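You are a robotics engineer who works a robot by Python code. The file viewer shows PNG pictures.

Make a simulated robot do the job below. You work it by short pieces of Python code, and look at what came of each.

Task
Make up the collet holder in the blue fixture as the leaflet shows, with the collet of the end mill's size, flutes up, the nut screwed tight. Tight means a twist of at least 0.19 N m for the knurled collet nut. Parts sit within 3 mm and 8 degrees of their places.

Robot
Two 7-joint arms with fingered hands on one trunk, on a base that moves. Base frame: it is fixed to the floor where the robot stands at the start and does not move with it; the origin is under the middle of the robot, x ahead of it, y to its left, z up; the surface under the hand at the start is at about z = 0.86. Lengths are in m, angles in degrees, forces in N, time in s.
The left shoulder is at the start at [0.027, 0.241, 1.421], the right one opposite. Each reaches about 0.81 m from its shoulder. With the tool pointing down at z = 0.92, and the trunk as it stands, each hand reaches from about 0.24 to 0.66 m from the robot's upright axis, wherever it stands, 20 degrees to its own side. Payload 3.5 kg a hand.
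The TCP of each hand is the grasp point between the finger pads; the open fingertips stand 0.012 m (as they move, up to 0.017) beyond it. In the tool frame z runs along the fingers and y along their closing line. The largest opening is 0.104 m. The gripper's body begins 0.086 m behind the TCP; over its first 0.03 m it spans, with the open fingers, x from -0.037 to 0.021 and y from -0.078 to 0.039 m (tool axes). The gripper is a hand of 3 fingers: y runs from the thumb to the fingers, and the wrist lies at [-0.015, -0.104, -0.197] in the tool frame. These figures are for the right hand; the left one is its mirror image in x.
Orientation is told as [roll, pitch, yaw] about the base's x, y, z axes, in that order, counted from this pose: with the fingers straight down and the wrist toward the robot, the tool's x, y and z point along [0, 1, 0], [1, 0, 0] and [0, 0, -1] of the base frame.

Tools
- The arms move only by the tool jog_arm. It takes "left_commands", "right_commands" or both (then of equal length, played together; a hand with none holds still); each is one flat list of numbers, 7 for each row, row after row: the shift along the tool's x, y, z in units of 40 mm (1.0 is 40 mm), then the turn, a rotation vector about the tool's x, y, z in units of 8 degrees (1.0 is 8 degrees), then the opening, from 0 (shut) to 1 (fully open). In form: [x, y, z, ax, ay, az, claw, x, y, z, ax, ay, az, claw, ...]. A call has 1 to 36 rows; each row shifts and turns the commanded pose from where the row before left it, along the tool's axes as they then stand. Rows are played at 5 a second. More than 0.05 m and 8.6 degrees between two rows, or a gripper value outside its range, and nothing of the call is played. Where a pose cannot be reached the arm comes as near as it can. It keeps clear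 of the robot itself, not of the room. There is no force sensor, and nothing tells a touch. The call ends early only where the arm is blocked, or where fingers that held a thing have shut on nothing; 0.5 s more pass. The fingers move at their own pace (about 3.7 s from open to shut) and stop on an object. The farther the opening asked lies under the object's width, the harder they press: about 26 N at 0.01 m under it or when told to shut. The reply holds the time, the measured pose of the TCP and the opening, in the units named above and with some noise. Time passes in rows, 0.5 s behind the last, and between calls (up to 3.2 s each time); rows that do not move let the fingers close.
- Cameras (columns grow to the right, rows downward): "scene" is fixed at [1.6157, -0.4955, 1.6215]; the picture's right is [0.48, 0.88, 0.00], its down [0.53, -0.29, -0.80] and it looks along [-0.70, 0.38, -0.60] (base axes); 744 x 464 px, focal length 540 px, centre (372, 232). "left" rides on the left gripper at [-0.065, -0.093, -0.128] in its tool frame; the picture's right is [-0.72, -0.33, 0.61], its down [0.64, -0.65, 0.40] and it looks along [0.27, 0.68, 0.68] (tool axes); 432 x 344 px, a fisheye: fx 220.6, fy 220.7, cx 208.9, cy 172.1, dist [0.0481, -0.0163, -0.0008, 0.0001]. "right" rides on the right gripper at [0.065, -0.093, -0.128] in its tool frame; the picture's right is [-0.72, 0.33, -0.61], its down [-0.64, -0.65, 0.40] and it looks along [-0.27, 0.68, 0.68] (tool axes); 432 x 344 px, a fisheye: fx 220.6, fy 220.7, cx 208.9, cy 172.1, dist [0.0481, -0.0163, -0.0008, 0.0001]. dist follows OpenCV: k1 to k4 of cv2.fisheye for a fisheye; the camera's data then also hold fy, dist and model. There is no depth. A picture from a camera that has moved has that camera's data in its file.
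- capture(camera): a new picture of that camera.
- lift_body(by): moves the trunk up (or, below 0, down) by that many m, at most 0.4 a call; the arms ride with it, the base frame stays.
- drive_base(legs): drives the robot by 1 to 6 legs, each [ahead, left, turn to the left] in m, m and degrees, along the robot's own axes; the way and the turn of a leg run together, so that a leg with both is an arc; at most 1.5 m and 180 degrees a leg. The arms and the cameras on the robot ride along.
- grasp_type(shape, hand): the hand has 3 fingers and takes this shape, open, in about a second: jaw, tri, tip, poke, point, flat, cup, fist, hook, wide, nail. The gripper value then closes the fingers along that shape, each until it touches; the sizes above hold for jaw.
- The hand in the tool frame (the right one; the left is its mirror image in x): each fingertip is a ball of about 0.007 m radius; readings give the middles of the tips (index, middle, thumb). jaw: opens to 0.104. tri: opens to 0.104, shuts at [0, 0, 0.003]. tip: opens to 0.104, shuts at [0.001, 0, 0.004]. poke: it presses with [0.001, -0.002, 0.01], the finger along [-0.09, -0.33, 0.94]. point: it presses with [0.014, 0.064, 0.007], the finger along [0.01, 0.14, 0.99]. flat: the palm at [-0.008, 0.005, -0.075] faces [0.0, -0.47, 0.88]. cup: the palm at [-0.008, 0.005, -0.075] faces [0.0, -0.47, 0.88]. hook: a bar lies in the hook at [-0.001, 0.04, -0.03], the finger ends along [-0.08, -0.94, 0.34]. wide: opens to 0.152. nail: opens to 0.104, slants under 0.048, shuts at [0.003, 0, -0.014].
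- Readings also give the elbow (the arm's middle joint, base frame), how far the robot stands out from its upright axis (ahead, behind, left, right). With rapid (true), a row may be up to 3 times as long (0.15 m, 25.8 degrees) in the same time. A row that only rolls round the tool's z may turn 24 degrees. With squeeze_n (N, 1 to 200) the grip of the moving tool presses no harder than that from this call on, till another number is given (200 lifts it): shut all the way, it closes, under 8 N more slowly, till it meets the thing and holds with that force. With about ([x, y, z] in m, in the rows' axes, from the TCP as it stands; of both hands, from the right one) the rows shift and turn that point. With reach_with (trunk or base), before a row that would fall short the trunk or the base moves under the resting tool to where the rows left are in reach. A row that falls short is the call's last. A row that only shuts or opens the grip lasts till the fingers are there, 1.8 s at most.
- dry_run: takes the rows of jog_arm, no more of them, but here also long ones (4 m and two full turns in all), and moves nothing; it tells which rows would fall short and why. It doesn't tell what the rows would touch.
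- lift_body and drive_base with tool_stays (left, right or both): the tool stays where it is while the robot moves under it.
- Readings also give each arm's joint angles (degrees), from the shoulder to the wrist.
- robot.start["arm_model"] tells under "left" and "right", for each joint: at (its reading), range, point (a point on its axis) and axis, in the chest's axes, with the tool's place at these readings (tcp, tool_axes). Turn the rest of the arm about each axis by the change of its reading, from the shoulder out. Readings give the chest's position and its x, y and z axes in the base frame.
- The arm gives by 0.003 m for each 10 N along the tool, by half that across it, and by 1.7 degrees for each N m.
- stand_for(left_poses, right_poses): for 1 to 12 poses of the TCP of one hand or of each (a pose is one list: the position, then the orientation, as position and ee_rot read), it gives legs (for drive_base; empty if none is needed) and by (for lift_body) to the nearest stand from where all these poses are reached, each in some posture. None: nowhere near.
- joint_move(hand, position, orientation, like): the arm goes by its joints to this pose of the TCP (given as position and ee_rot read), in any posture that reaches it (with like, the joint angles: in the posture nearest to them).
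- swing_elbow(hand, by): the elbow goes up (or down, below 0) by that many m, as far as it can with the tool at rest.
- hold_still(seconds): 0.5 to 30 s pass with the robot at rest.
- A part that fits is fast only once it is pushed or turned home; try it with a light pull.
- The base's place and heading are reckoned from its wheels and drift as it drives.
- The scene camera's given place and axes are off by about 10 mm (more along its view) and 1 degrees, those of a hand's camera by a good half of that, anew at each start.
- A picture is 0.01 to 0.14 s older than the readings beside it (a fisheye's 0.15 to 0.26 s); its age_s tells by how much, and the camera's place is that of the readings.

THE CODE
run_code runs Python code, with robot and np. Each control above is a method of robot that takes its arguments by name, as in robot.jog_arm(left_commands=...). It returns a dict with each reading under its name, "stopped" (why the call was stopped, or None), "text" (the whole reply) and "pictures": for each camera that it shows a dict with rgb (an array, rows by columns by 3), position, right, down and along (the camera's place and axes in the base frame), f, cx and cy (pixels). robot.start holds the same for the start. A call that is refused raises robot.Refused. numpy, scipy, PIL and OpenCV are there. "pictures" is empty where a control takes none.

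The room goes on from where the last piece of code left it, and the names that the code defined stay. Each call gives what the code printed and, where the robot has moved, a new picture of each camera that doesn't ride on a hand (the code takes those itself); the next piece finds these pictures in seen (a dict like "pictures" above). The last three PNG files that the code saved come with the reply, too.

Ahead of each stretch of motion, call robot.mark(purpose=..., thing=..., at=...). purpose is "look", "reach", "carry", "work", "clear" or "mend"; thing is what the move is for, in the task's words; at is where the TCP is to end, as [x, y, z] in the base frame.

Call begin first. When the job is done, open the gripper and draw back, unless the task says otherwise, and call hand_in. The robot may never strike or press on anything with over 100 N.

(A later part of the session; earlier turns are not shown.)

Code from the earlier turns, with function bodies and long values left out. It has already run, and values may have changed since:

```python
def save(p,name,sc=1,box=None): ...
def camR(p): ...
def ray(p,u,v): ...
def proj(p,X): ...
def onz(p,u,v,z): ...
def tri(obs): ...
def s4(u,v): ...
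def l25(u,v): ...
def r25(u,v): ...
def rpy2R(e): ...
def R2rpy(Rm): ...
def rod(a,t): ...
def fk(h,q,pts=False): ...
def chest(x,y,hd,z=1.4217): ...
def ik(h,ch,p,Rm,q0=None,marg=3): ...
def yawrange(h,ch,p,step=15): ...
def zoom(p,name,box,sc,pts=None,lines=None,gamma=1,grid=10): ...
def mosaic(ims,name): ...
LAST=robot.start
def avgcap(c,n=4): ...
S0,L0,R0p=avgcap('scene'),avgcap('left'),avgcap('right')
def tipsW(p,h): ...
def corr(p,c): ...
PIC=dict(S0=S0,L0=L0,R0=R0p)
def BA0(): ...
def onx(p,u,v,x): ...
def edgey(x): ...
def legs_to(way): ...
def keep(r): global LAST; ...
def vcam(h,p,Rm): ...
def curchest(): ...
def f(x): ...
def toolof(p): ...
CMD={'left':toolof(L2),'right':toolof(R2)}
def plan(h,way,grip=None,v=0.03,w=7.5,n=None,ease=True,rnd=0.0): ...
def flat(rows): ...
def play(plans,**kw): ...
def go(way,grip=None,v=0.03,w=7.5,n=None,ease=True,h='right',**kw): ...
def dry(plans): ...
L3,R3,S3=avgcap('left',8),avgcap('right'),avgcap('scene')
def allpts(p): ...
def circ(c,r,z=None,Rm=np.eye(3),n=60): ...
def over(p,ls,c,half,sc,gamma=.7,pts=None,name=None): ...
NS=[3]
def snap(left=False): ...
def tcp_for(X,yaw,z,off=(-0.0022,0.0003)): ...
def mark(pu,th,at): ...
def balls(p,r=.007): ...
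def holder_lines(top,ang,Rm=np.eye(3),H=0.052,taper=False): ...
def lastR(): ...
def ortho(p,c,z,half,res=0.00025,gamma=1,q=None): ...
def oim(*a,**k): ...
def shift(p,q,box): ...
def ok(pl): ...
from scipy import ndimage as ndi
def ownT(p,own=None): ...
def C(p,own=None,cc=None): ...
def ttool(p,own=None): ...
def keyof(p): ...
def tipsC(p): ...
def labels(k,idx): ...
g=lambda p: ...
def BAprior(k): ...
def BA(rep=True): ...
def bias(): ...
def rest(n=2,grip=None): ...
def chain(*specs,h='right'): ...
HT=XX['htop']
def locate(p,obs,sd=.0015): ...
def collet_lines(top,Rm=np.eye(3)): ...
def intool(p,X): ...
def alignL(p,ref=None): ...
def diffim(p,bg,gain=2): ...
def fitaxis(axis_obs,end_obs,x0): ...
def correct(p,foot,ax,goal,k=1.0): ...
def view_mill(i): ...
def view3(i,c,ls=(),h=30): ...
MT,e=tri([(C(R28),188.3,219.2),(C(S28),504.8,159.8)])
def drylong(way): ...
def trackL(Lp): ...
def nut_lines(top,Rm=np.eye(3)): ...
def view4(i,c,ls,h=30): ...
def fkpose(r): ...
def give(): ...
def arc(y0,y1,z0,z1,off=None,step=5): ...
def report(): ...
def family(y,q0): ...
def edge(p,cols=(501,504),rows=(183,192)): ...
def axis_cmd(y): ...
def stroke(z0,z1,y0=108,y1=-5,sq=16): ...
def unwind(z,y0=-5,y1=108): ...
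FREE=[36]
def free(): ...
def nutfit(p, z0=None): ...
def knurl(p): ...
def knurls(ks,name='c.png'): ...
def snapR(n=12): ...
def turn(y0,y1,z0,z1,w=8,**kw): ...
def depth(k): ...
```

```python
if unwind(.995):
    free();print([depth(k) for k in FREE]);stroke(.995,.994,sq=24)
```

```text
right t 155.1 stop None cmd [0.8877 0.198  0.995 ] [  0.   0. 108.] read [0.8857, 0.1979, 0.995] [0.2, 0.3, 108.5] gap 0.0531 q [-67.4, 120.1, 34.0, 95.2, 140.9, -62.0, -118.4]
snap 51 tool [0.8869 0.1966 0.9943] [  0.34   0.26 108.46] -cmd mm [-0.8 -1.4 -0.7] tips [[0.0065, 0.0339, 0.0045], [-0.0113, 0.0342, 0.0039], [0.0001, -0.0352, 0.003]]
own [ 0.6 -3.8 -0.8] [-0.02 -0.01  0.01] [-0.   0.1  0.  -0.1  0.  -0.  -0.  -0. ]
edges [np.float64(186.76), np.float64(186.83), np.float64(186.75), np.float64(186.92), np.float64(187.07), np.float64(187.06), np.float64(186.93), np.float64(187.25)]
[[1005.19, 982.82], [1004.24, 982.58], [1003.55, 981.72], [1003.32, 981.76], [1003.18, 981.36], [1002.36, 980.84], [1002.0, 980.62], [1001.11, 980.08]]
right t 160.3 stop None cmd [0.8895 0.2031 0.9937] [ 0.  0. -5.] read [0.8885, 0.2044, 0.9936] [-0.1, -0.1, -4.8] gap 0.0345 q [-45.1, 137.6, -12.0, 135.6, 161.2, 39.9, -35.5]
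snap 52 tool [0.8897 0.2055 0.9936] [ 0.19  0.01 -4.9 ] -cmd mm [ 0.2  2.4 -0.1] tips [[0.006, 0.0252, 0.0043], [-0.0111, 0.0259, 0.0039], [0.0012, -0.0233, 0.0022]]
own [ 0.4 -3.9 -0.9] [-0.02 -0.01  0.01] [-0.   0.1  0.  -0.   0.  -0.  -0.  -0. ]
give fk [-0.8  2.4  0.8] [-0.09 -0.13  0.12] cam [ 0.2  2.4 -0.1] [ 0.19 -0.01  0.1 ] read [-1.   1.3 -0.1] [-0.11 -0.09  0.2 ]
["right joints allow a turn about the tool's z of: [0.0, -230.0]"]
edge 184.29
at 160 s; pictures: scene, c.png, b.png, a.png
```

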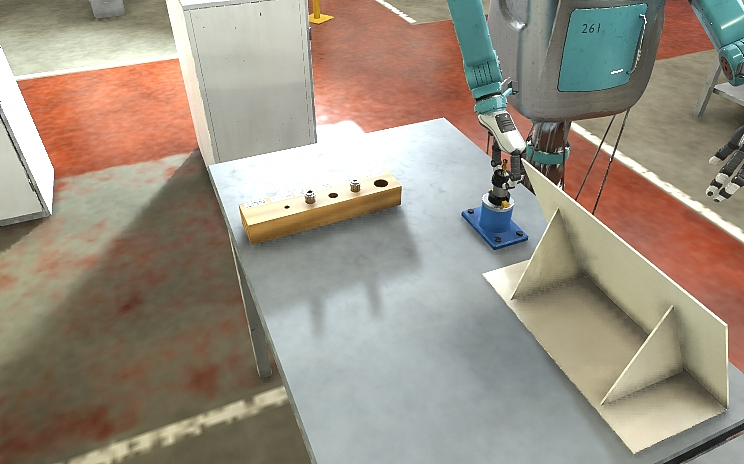

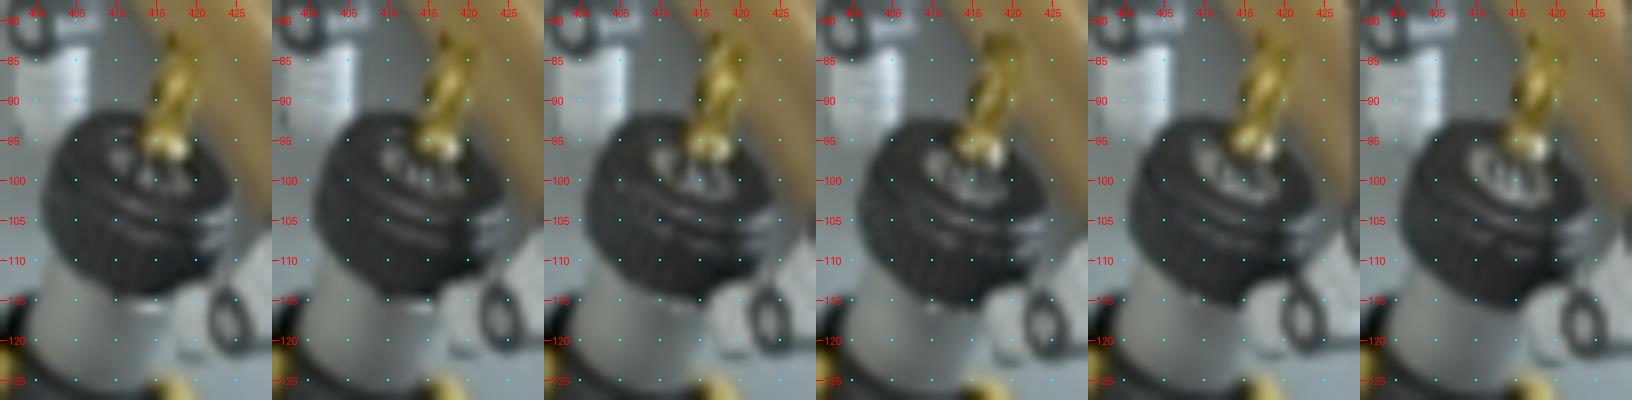

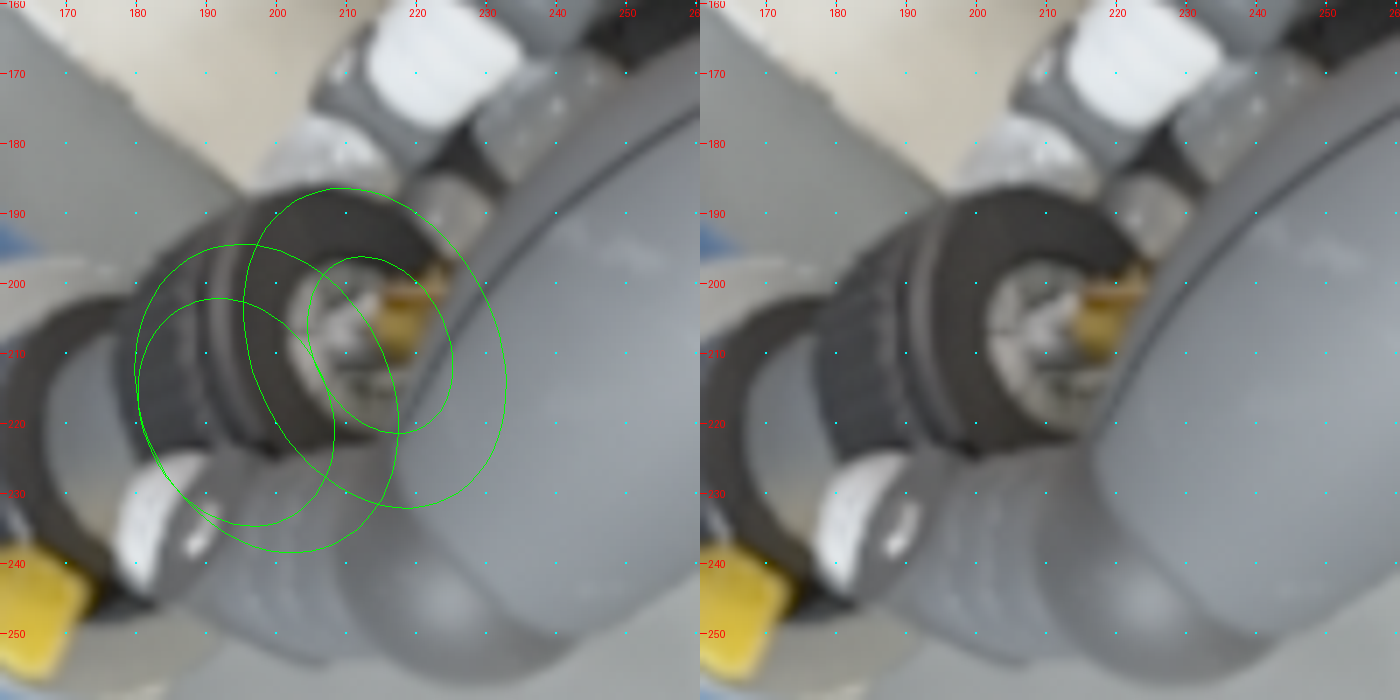

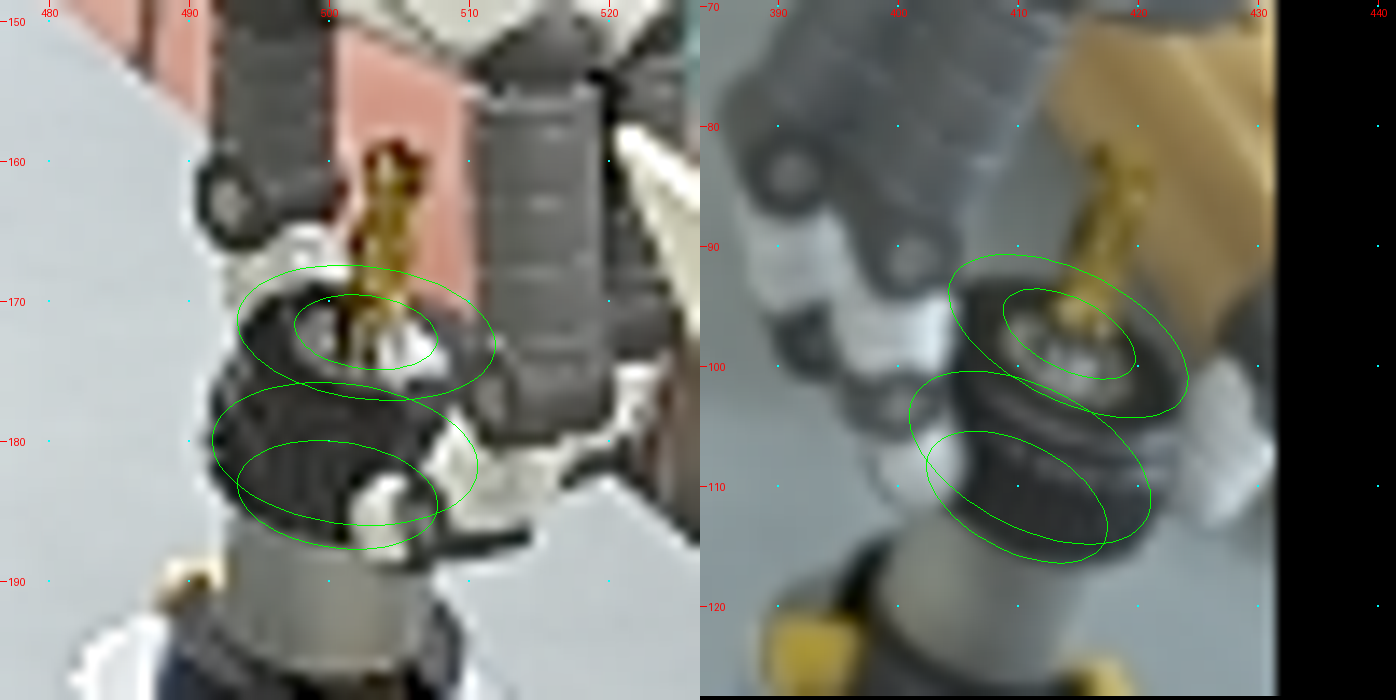

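```python
if unwind(.9947):
    free();print([depth(k) for k in FREE]);stroke(.9947,.9938,sq=24)
```

```text
right t 165.2 stop None cmd [0.8877 0.198  0.9947] [  0.   0. 108.] read [0.8869, 0.1985, 0.9952] [0.1, 0.3, 108.6] gap 0.054 q [-64.8, 120.9, 30.9, 96.0, 142.4, -61.0, -119.3]
snap 53 tool [0.8873 0.1989 0.9962] [  0.14   0.48 108.51] -cmd mm [-0.4  0.9  1.5] tips [[0.0061, 0.0343, 0.0045], [-0.0117, 0.0348, 0.0039], [0.0001, -0.0352, 0.0023]]
own [ 0.1 -4.  -0.6] [-0.02 -0.01  0.01] [-0.   0.1  0.  -0.1 -0.  -0.1 -0.  -0. ]
edges [np.float64(186.76), np.float64(186.83), np.float64(186.75), np.float64(186.92), np.float64(187.07), np.float64(187.06), np.float64(186.93), np.float64(187.25), np.float64(187.4)]
[[1005.19, 982.82], [1004.24, 982.58], [1003.55, 981.72], [1003.32, 981.76], [1003.18, 981.36], [1002.36, 980.84], [1002.0, 980.62], [1001.11, 980.08], [1001.01, 979.77]]
right t 170.4 stop None cmd [0.8895 0.2031 0.9935] [ 0.  0. -5.] read [0.8888, 0.209, 0.9957] [0.4, -0.2, -4.0] gap 0.0311 q [-44.2, 135.8, -11.6, 135.7, 161.7, 38.5, -37.9]
snap 54 tool [0.8903 0.2082 0.9953] [ 0.64 -0.09 -3.96] -cmd mm [0.8 5.1 1.8] tips [[0.007, 0.0184, 0.0034], [-0.011, 0.0256, 0.0041], [0.0076, -0.0179, 0.0012]]
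own [ 0.7 -2.6 -2. ] [ 0.   -0.    0.01] [-0.1  0.   0.   0.   0.1 -0.1 -0.  -0. ]
give fk [-1.   5.   1.3] [ 0.42 -0.16  0.99] cam [0.8 5.1 1.8] [ 0.63 -0.14  1.04] read [-0.7  5.9  2.2] [ 0.38 -0.23  1.  ]
["right joints allow a turn about the tool's z of: [0.0, -230.0]"]
edge 187.79
at 170 s; pictures: scene, c.png, b.png, a.png
```

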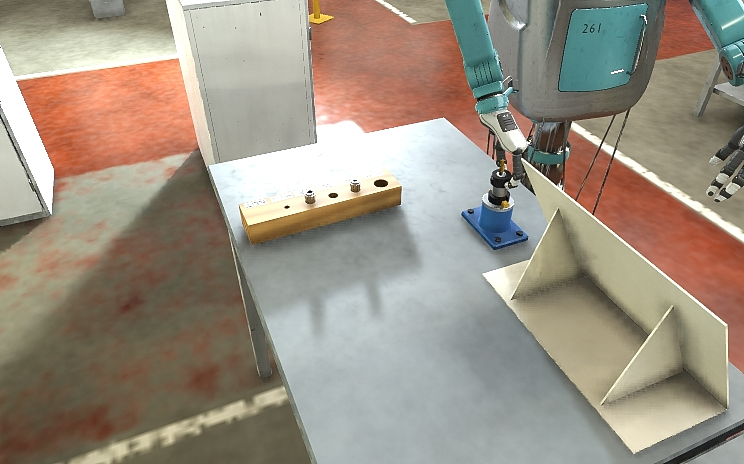

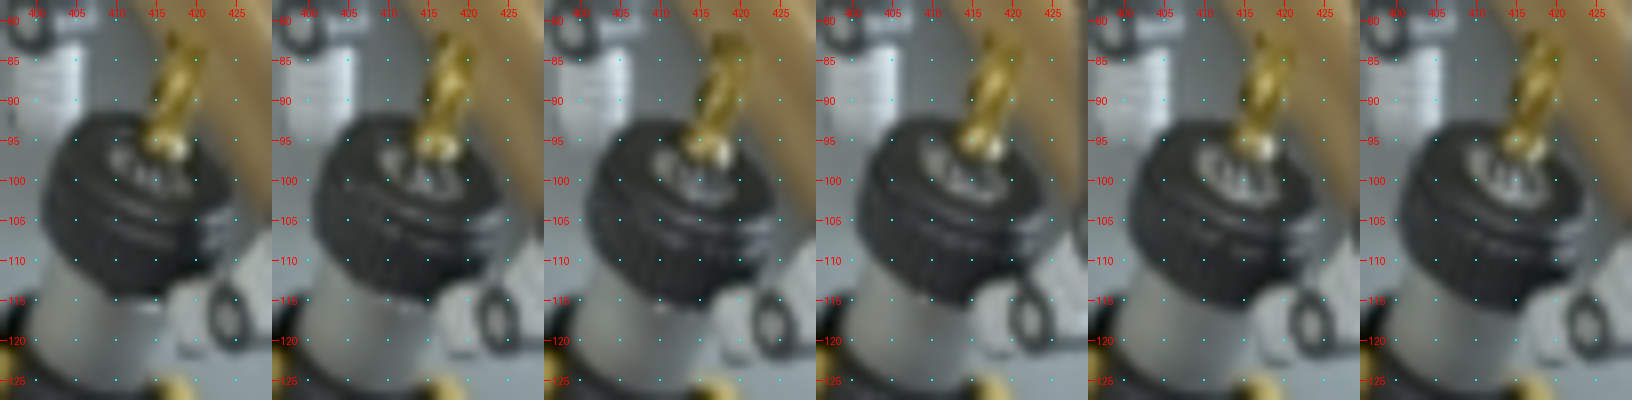

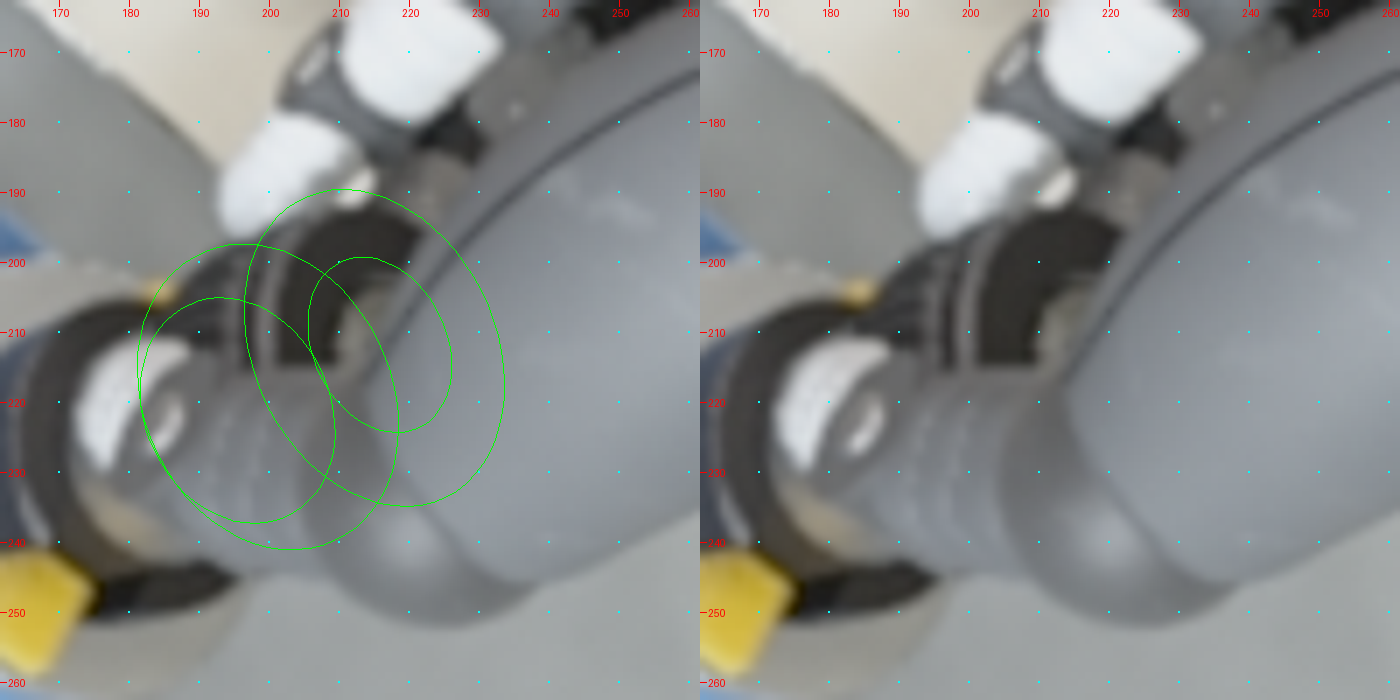

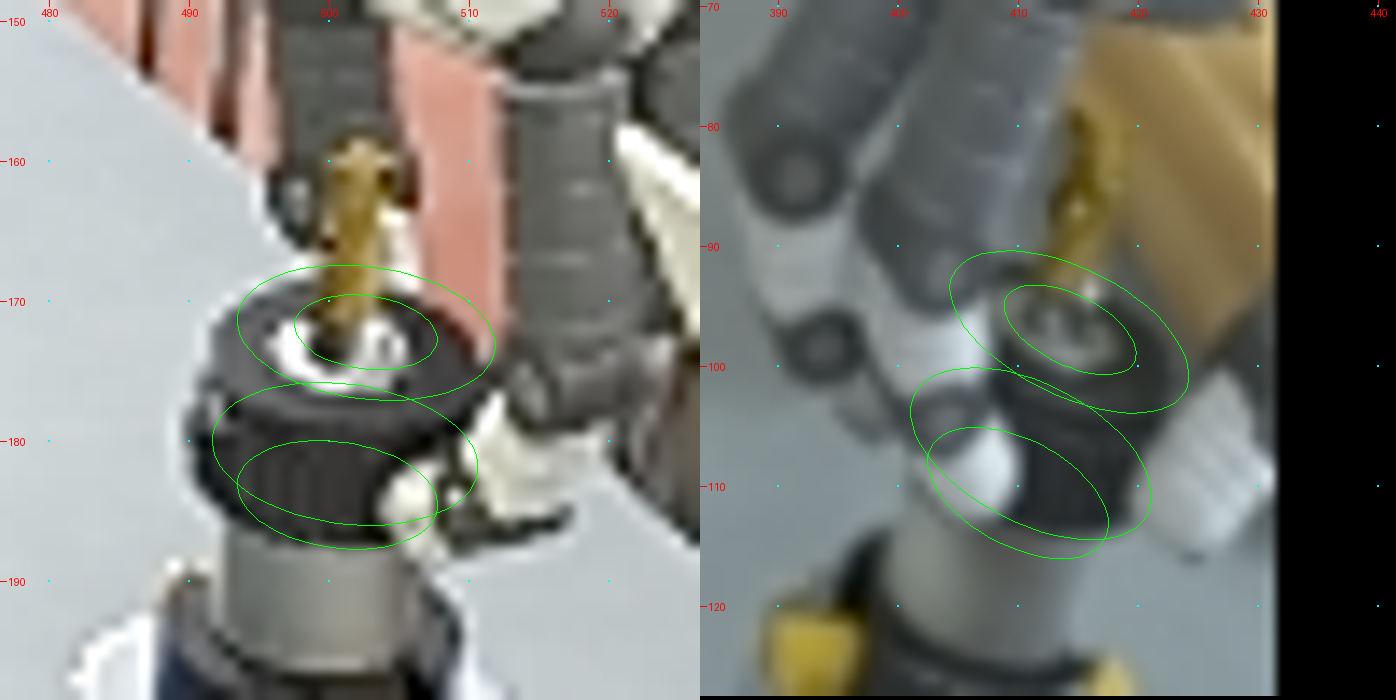

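```python
print(LAST['chest position'])
play(chain(rest(1,.55),rest(1)))
snap(True);i=NS[0];trackL(PIC['L%d'%i]);give();print(LAST['chest position'],depth(i))
def asm(): return nut_lines(HT+[0,0,.0105])+[circ(MT,.005),circ(np.r_[HT[:2],.9385],.0225)]
view4(i,HT+[0,0,-.005],asm(),36)
```

```text
[0.6469, 0.6005, 1.3302]
right t 172.0 stop None cmd [0.8895 0.2031 0.9935] [ 0.  0. -5.] read [0.8877, 0.2021, 0.9941] [0.0, 0.0, -4.5] gap 0.0582 q [-44.2, 135.9, -11.9, 135.4, 162.1, 38.6, -38.0]
snap 55 tool [0.8901 0.2024 0.9943] [ 0.24  0.05 -4.6 ] -cmd mm [ 0.6 -0.7  0.8] tips [[0.0058, 0.0365, 0.0041], [-0.0107, 0.0359, 0.004], [0.0003, -0.0373, 0.0028]]
own [ 1.  -2.7 -0.8] [-0.01 -0.01  0.02] [-0.   0.1  0.  -0.   0.  -0.  -0.  -0.1]
give fk [-1.8  0.9  1.7] [0.01 0.   0.49] cam [ 0.6 -0.7  0.8] [0.25 0.03 0.4 ] read [-1.8 -1.   0.6] [0.  0.  0.5]
[0.6466, 0.6003, 1.3319] [1001.01, 979.65]
at 172 s; pictures: scene, b.png, a.png
```

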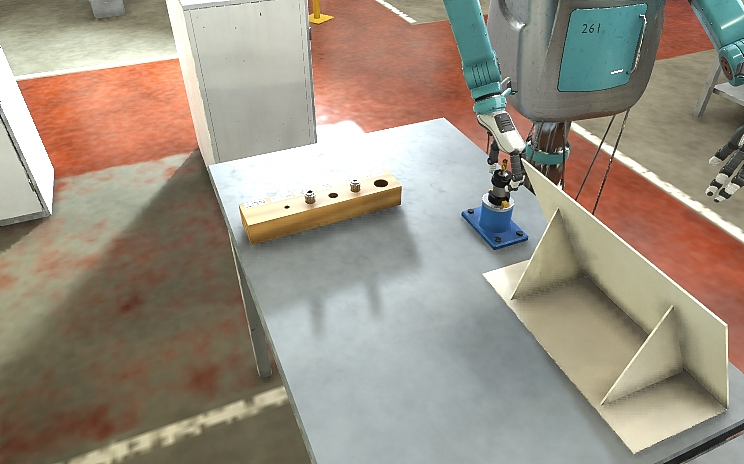

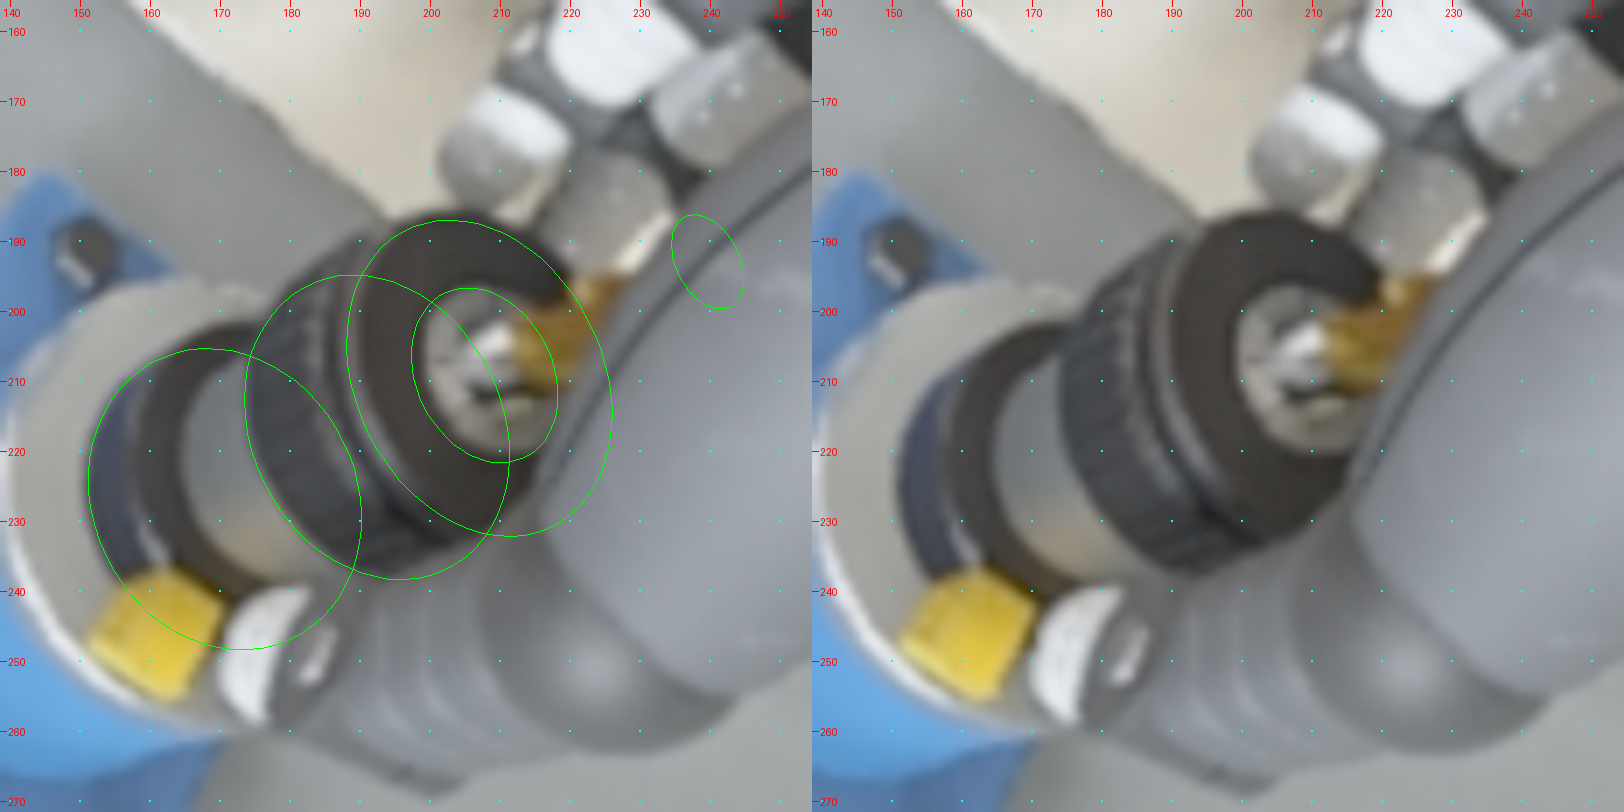

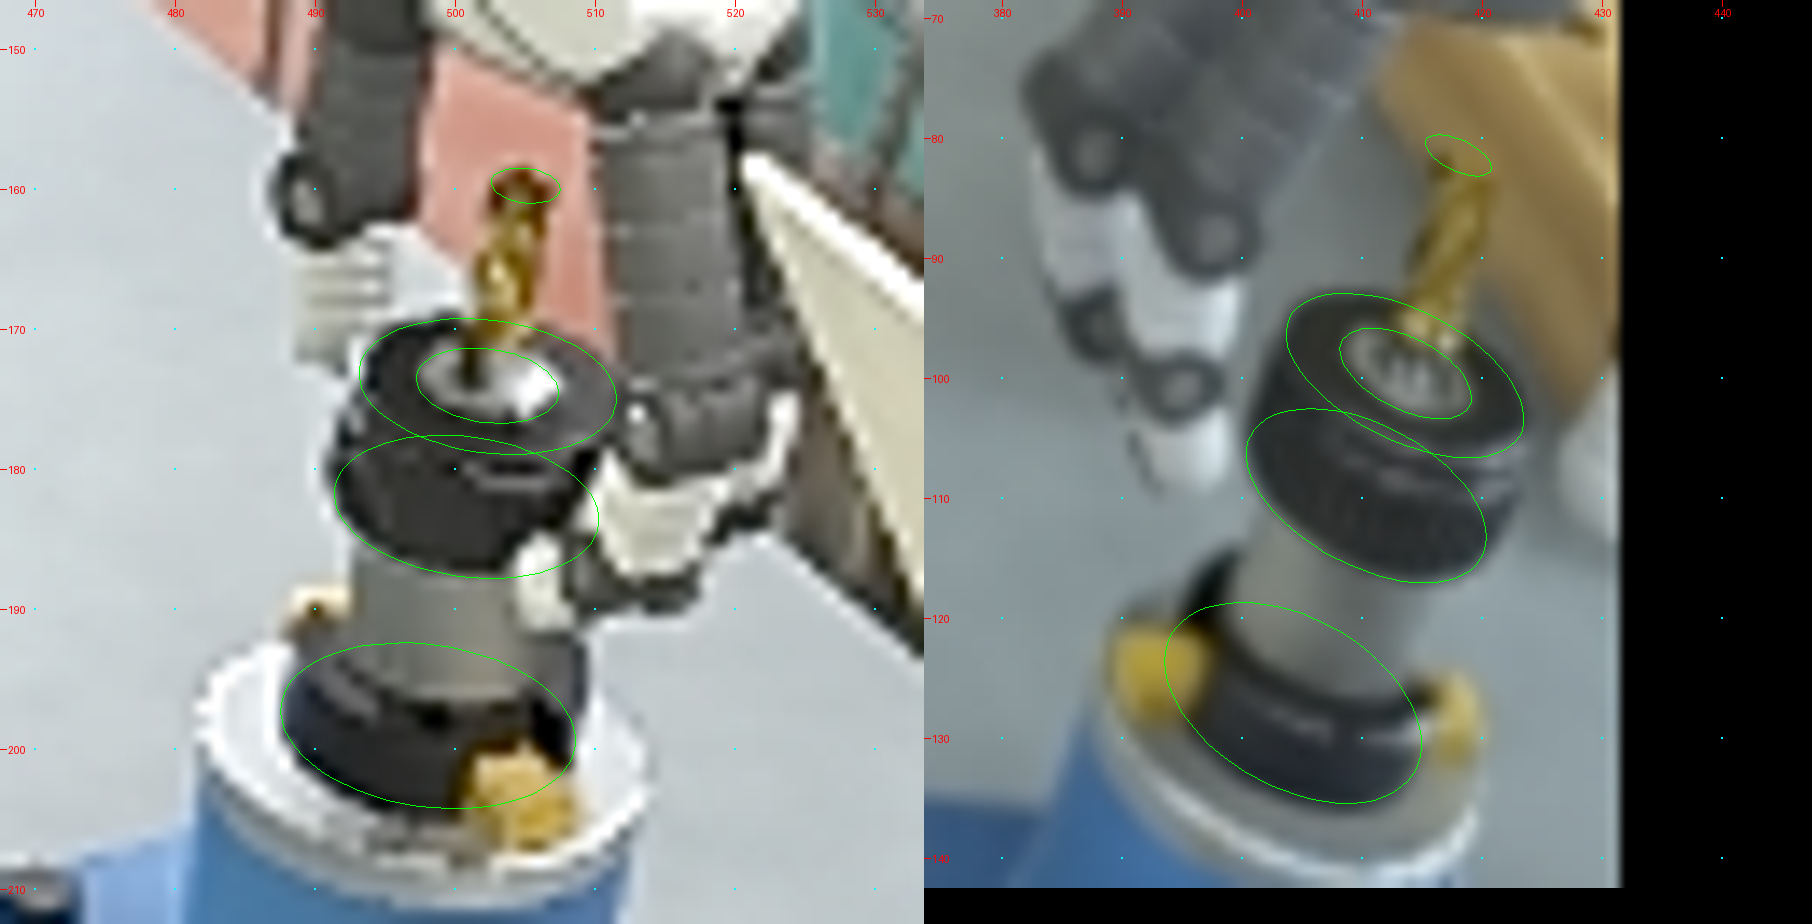

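```python
offG=np.array([-.0015,.0015,0])
pl=chain(dict(way=arc(-5,17,.9935,.9945,offG),grip=.48,w=8),rest(1,.2))
if ok(pl):
    play(pl,squeeze_n=200);a=snapR()
    b=turn(17,12,.9945,.993,w=2.6)
    c=turn(12,7,.993,.993,w=2.6)
    knurls([a,b,c])
    mosaic([over(PIC['R%d'%k],[],HT,42,6,.6) for k in(a,b,c)],'a.png')
```

```text
right t 174.4 stop None cmd [0.8889 0.2014 0.9945] [ 0.  0. 17.] read [0.8875, 0.2018, 0.994] [0.0, -0.1, 17.3] gap 0.0332 q [-38.3, 127.6, -14.3, 128.4, 139.7, 18.7, -41.7]
give fk [-2.1  0.5  1.2] [-0.1  -0.11  0.33] cam [-1.   0.5  0.3] [-0.01 -0.03  0.34] read [-1.4  0.4 -0.5] [ 0.03 -0.1   0.3 ]
56 [[0.0056, 0.0257, 0.0043], [-0.0122, 0.0249, 0.0038], [-0.0008, -0.0239, 0.0033]]
right t 175.4 stop None cmd [0.889  0.2016 0.993 ] [ 0.  0. 12.] read [0.887, 0.201, 0.9936] [-0.5, 0.0, 12.5] gap 0.0322 q [-39.9, 129.6, -13.9, 130.3, 147.0, 23.9, -43.7]
give fk [-2.2  1.5  2.1] [-0.49 -0.1   0.5 ] cam [-0.7  0.8  1.1] [-0.37 -0.06  0.41] read [-2.  -0.6  0.6] [-0.49 -0.11  0.5 ]
57 [[0.0056, 0.0248, 0.0038], [-0.0107, 0.0244, 0.0037], [-0.0026, -0.0245, 0.0029]]
right t 176.3 stop None cmd [0.8891 0.2018 0.993 ] [0. 0. 7.] read [0.887, 0.2015, 0.9938] [-0.2, 0.0, 7.8] gap 0.0325 q [-40.9, 131.4, -13.9, 131.9, 151.2, 28.1, -42.5]
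give fk [-3.   1.6  2. ] [-0.31  0.07  0.84] cam [-0.9  0.9  1.8] [-0.16 -0.01  0.9 ] read [-2.1 -0.3  0.8] [-0.2  -0.03  0.8 ]
58 [[0.0072, 0.0253, 0.0041], [-0.0107, 0.0244, 0.0037], [-0.0032, -0.0241, 0.002]]
56 [ 0.   1.7 -8.2]
57 [-0.7  0.9 -8.9]
58 [-0.9  1.7 -8.2]
at 176 s; pictures: scene, c.png, a.png
```

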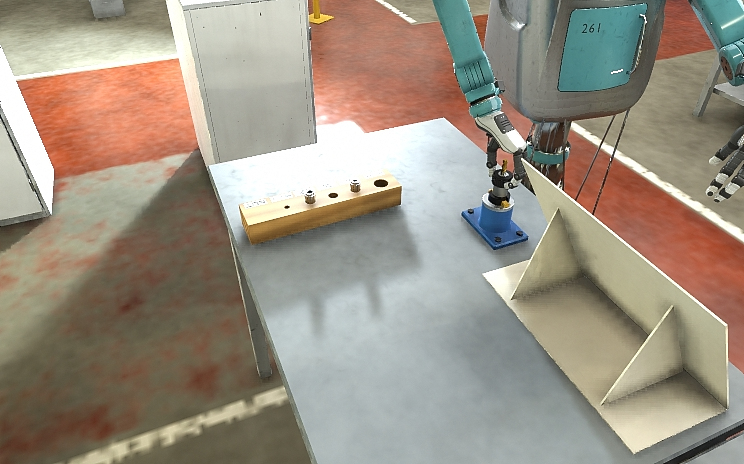

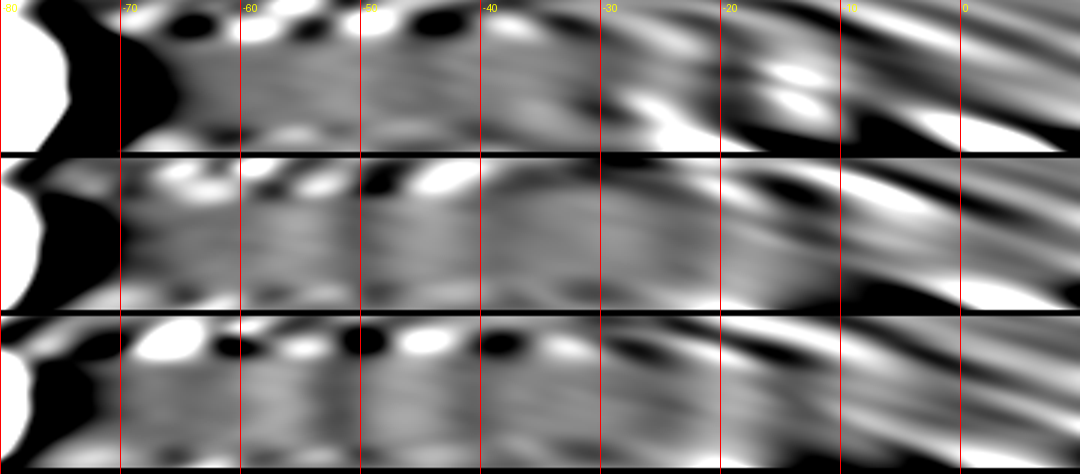

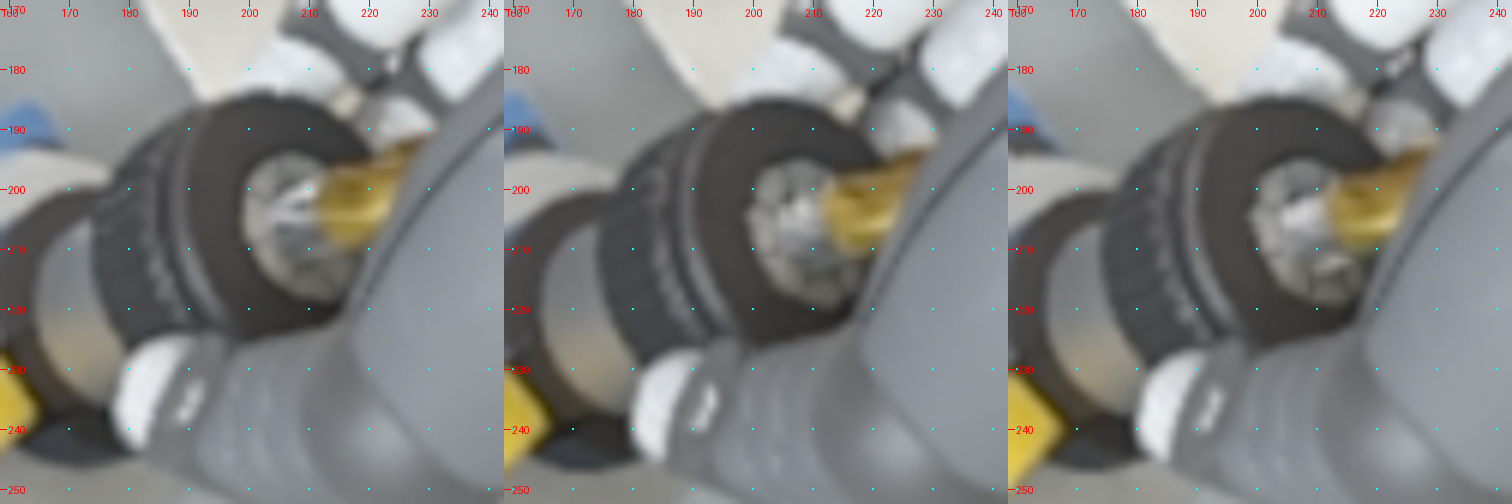

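```python
d=turn(7,2,.993,.993,w=2.6)
knurls([a,b,c,d])
mosaic([over(PIC['R%d'%k],[],HT,42,6,.6) for k in(b,c,d)],'a.png')
```

```text
right t 177.1 stop None cmd [0.8892 0.2019 0.993 ] [0. 0. 2.] read [0.8869, 0.2024, 0.9947] [0.0, 0.0, 3.5] gap 0.0319 q [-42.0, 132.7, -13.3, 133.1, 155.2, 31.8, -41.4]
give fk [-2.3  1.6  2. ] [-0.11 -0.02  1.42] cam [-1.   0.2  0.1] [0.06 0.01 1.34] read [-2.3  0.5  1.7] [0.  0.  1.5]
59 [[0.0083, 0.024, 0.0037], [-0.0107, 0.0244, 0.0037], [-0.0049, -0.0241, 0.0019]]
56 [ 0.   1.7 -8.2]
57 [-0.7  0.9 -8.9]
58 [-0.9  1.7 -8.2]
59 [-0.6  0.5 -9.9]
at 177 s; pictures: scene, c.png, a.png
```

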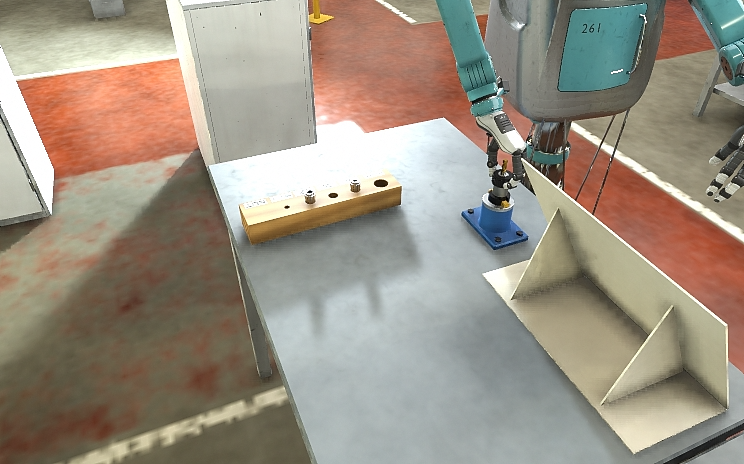

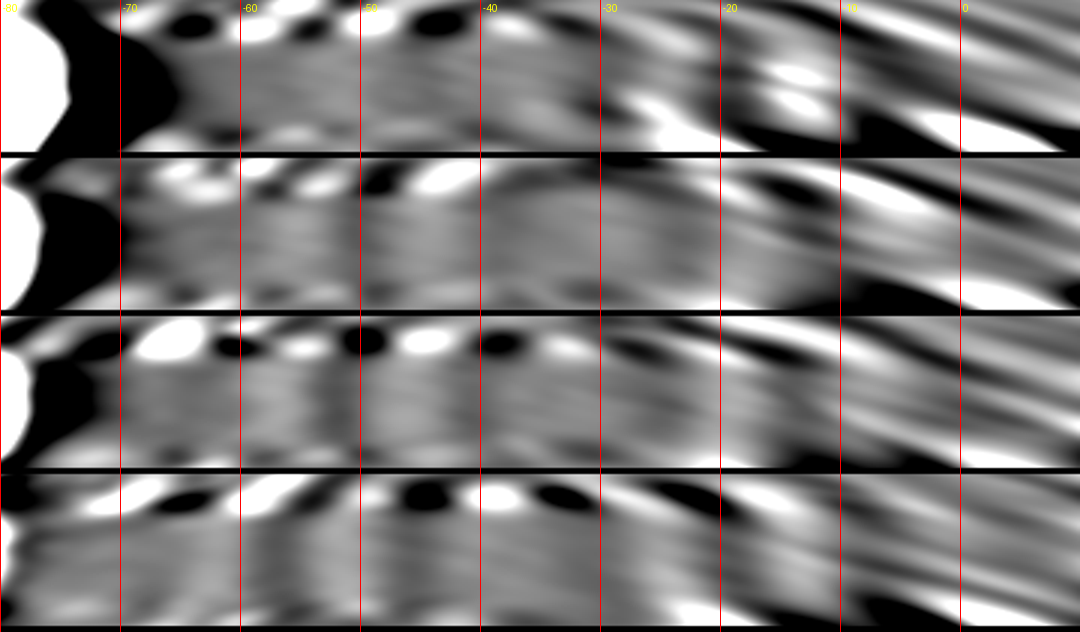

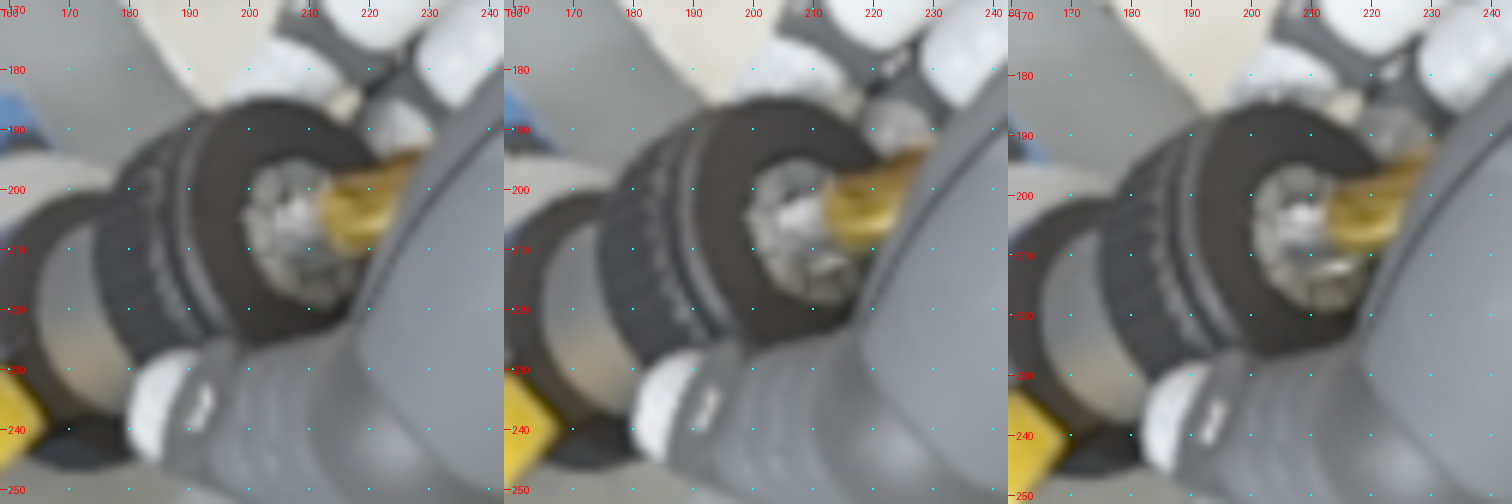

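```python
p0=CMD['right'][0];end=np.array([0.80,0.10,1.10])
pl=chain(rest(1,.62),dict(way=[(p0+[0,0,.075],[0,0,8])],v=.018),dict(way=[(end,[0,0,15])],v=.03),rest(1))
if ok(pl):
    mark('clear','collet nut',end)
    play(chain(rest(1,.62)))
    if LAST['right_finger_gap']>.052:
        play(chain(dict(way=[(p0+[0,0,.075],[0,0,8]),(end,[0,0,15])],v=.022),rest(1)))
    snap(True);i=NS[0];trackL(PIC['L%d'%i]);print(depth(i))
    Sp,Lp=PIC['S%d'%i],PIC['L%d'%i]
    mosaic([over(Sp,asm(),HT-[0,0,.01],40,9,.8),over(Lp,asm(),HT-[0,0,.01],45,8,.8)],'a.png')
    mosaic([over(Sp,[],HT-[0,0,.04],52,7,.8),zoom(L3,None,(198,105,247,170),11,grid=0)],'b.png')
    print('rack',shift(S0,Sp,(300,205,405,235)),'stand',shift(S0,Sp,(478,262,540,320)),'fixture',shift(S0,Sp,(458,215,530,252)))
```

```text
right t 178.5 stop None cmd [0.8892 0.2019 0.993 ] [0. 0. 2.] read [0.8868, 0.2011, 0.9927] [-0.1, 0.1, 2.5] gap 0.0673 q [-42.4, 132.9, -13.1, 133.1, 156.0, 32.4, -41.2]
right t 181.1 stop None cmd [0.8 0.1 1.1] [ 0.  0. 15.] read [0.7988, 0.0997, 1.1] [-0.4, 0.0, 15.2] gap 0.0658 q [36.9, 124.1, -66.5, 125.7, 137.7, -22.7, -54.6]
snap 60 tool [0.8006 0.1004 1.0987] [-0.15 -0.01 15.22] -cmd mm [ 0.6  0.4 -1.3] tips [[0.0057, 0.0387, 0.0042], [-0.0116, 0.0389, 0.0047], [0.0006, -0.0399, 0.003]]
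own [ 1.  -2.9 -0.6] [-0.01 -0.01  0.02] [-0.   0.1  0.  -0.  -0.  -0.  -0.  -0.1]
[1000.62, 979.6]
rack (0.865, array([2.7441, 0.73  ])) stand (0.98, array([0.051 , 0.1155])) fixture (0.964, array([ 0.2329, -0.0415]))
at 181 s; pictures: scene, a.png, b.png
```

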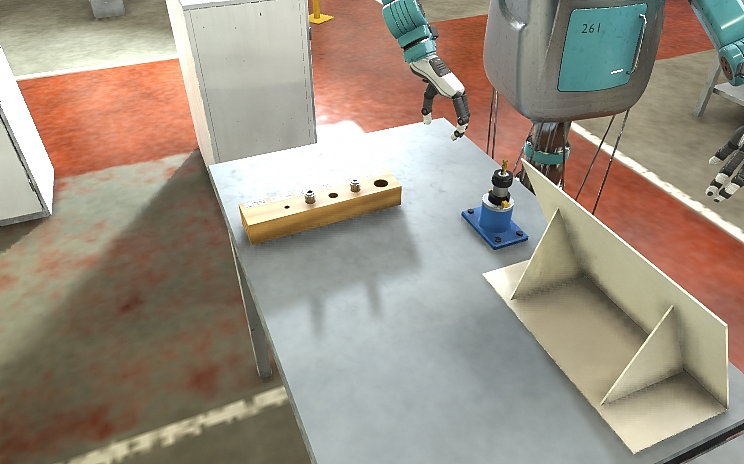

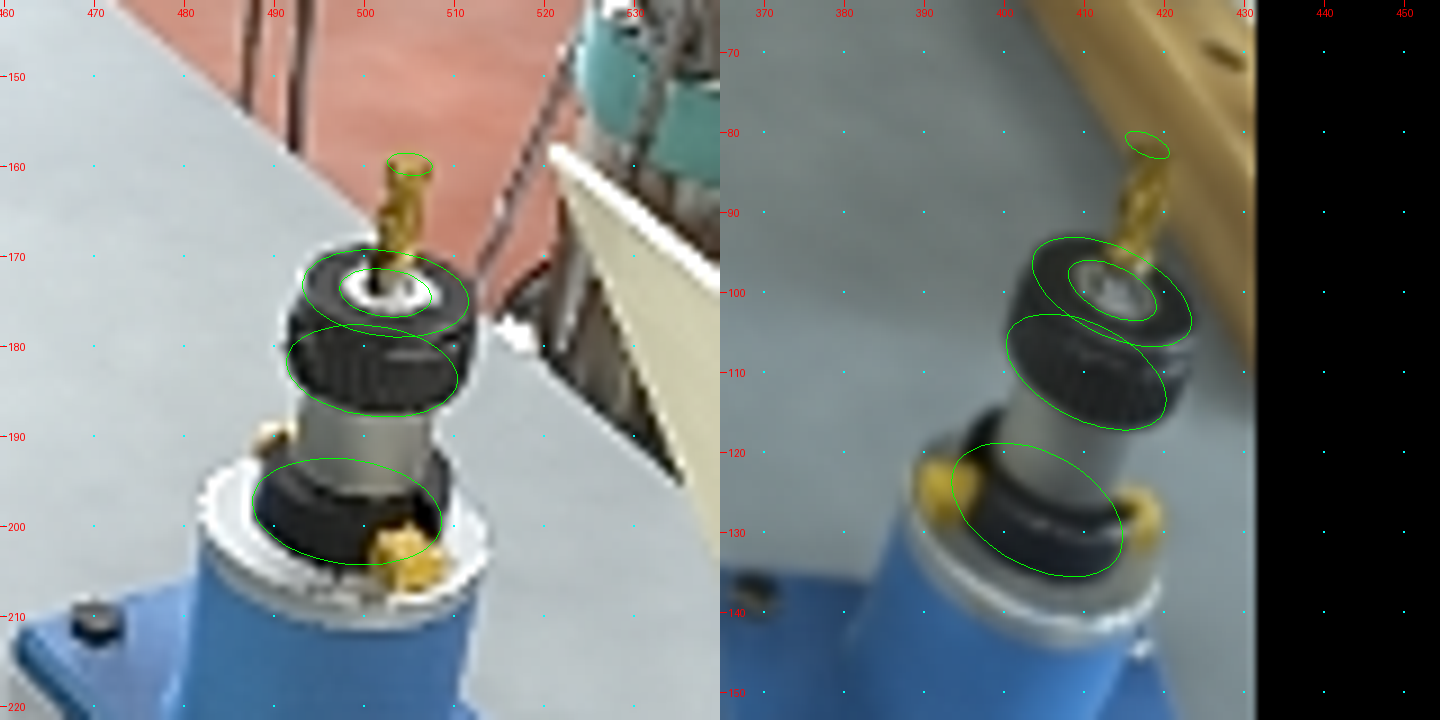

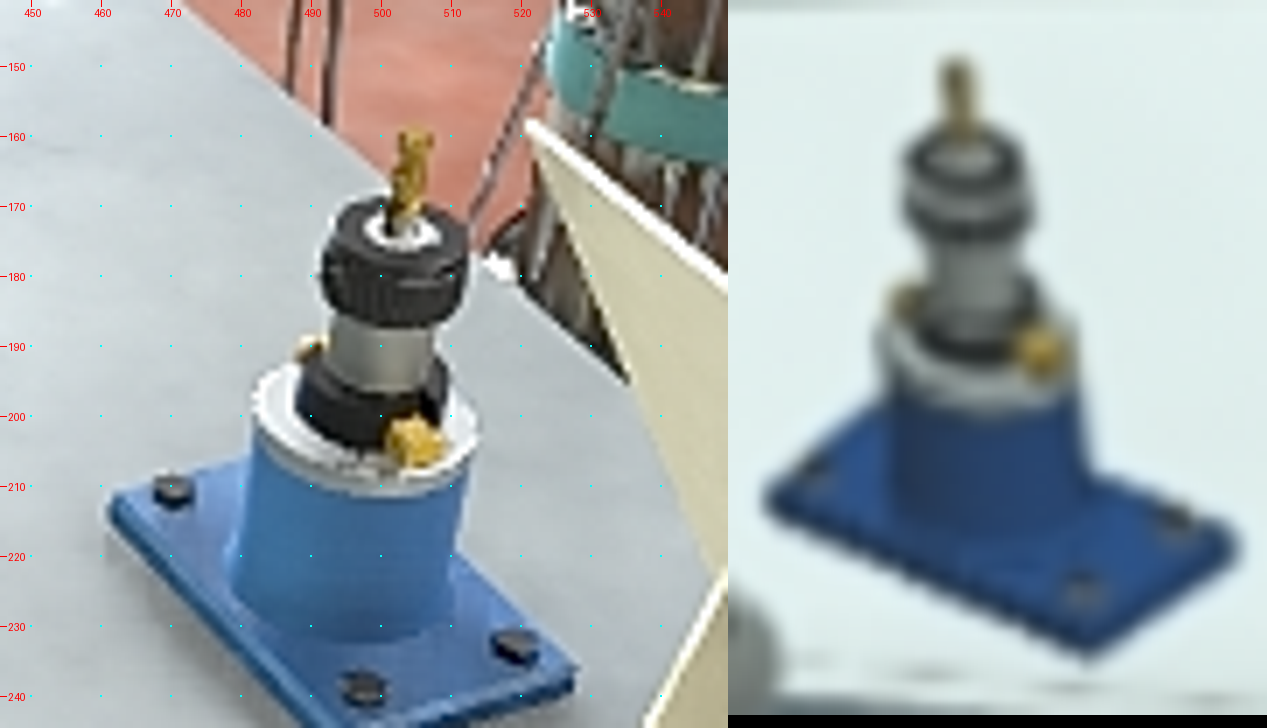

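Request:
hand_in()

```text
Handed in.
```

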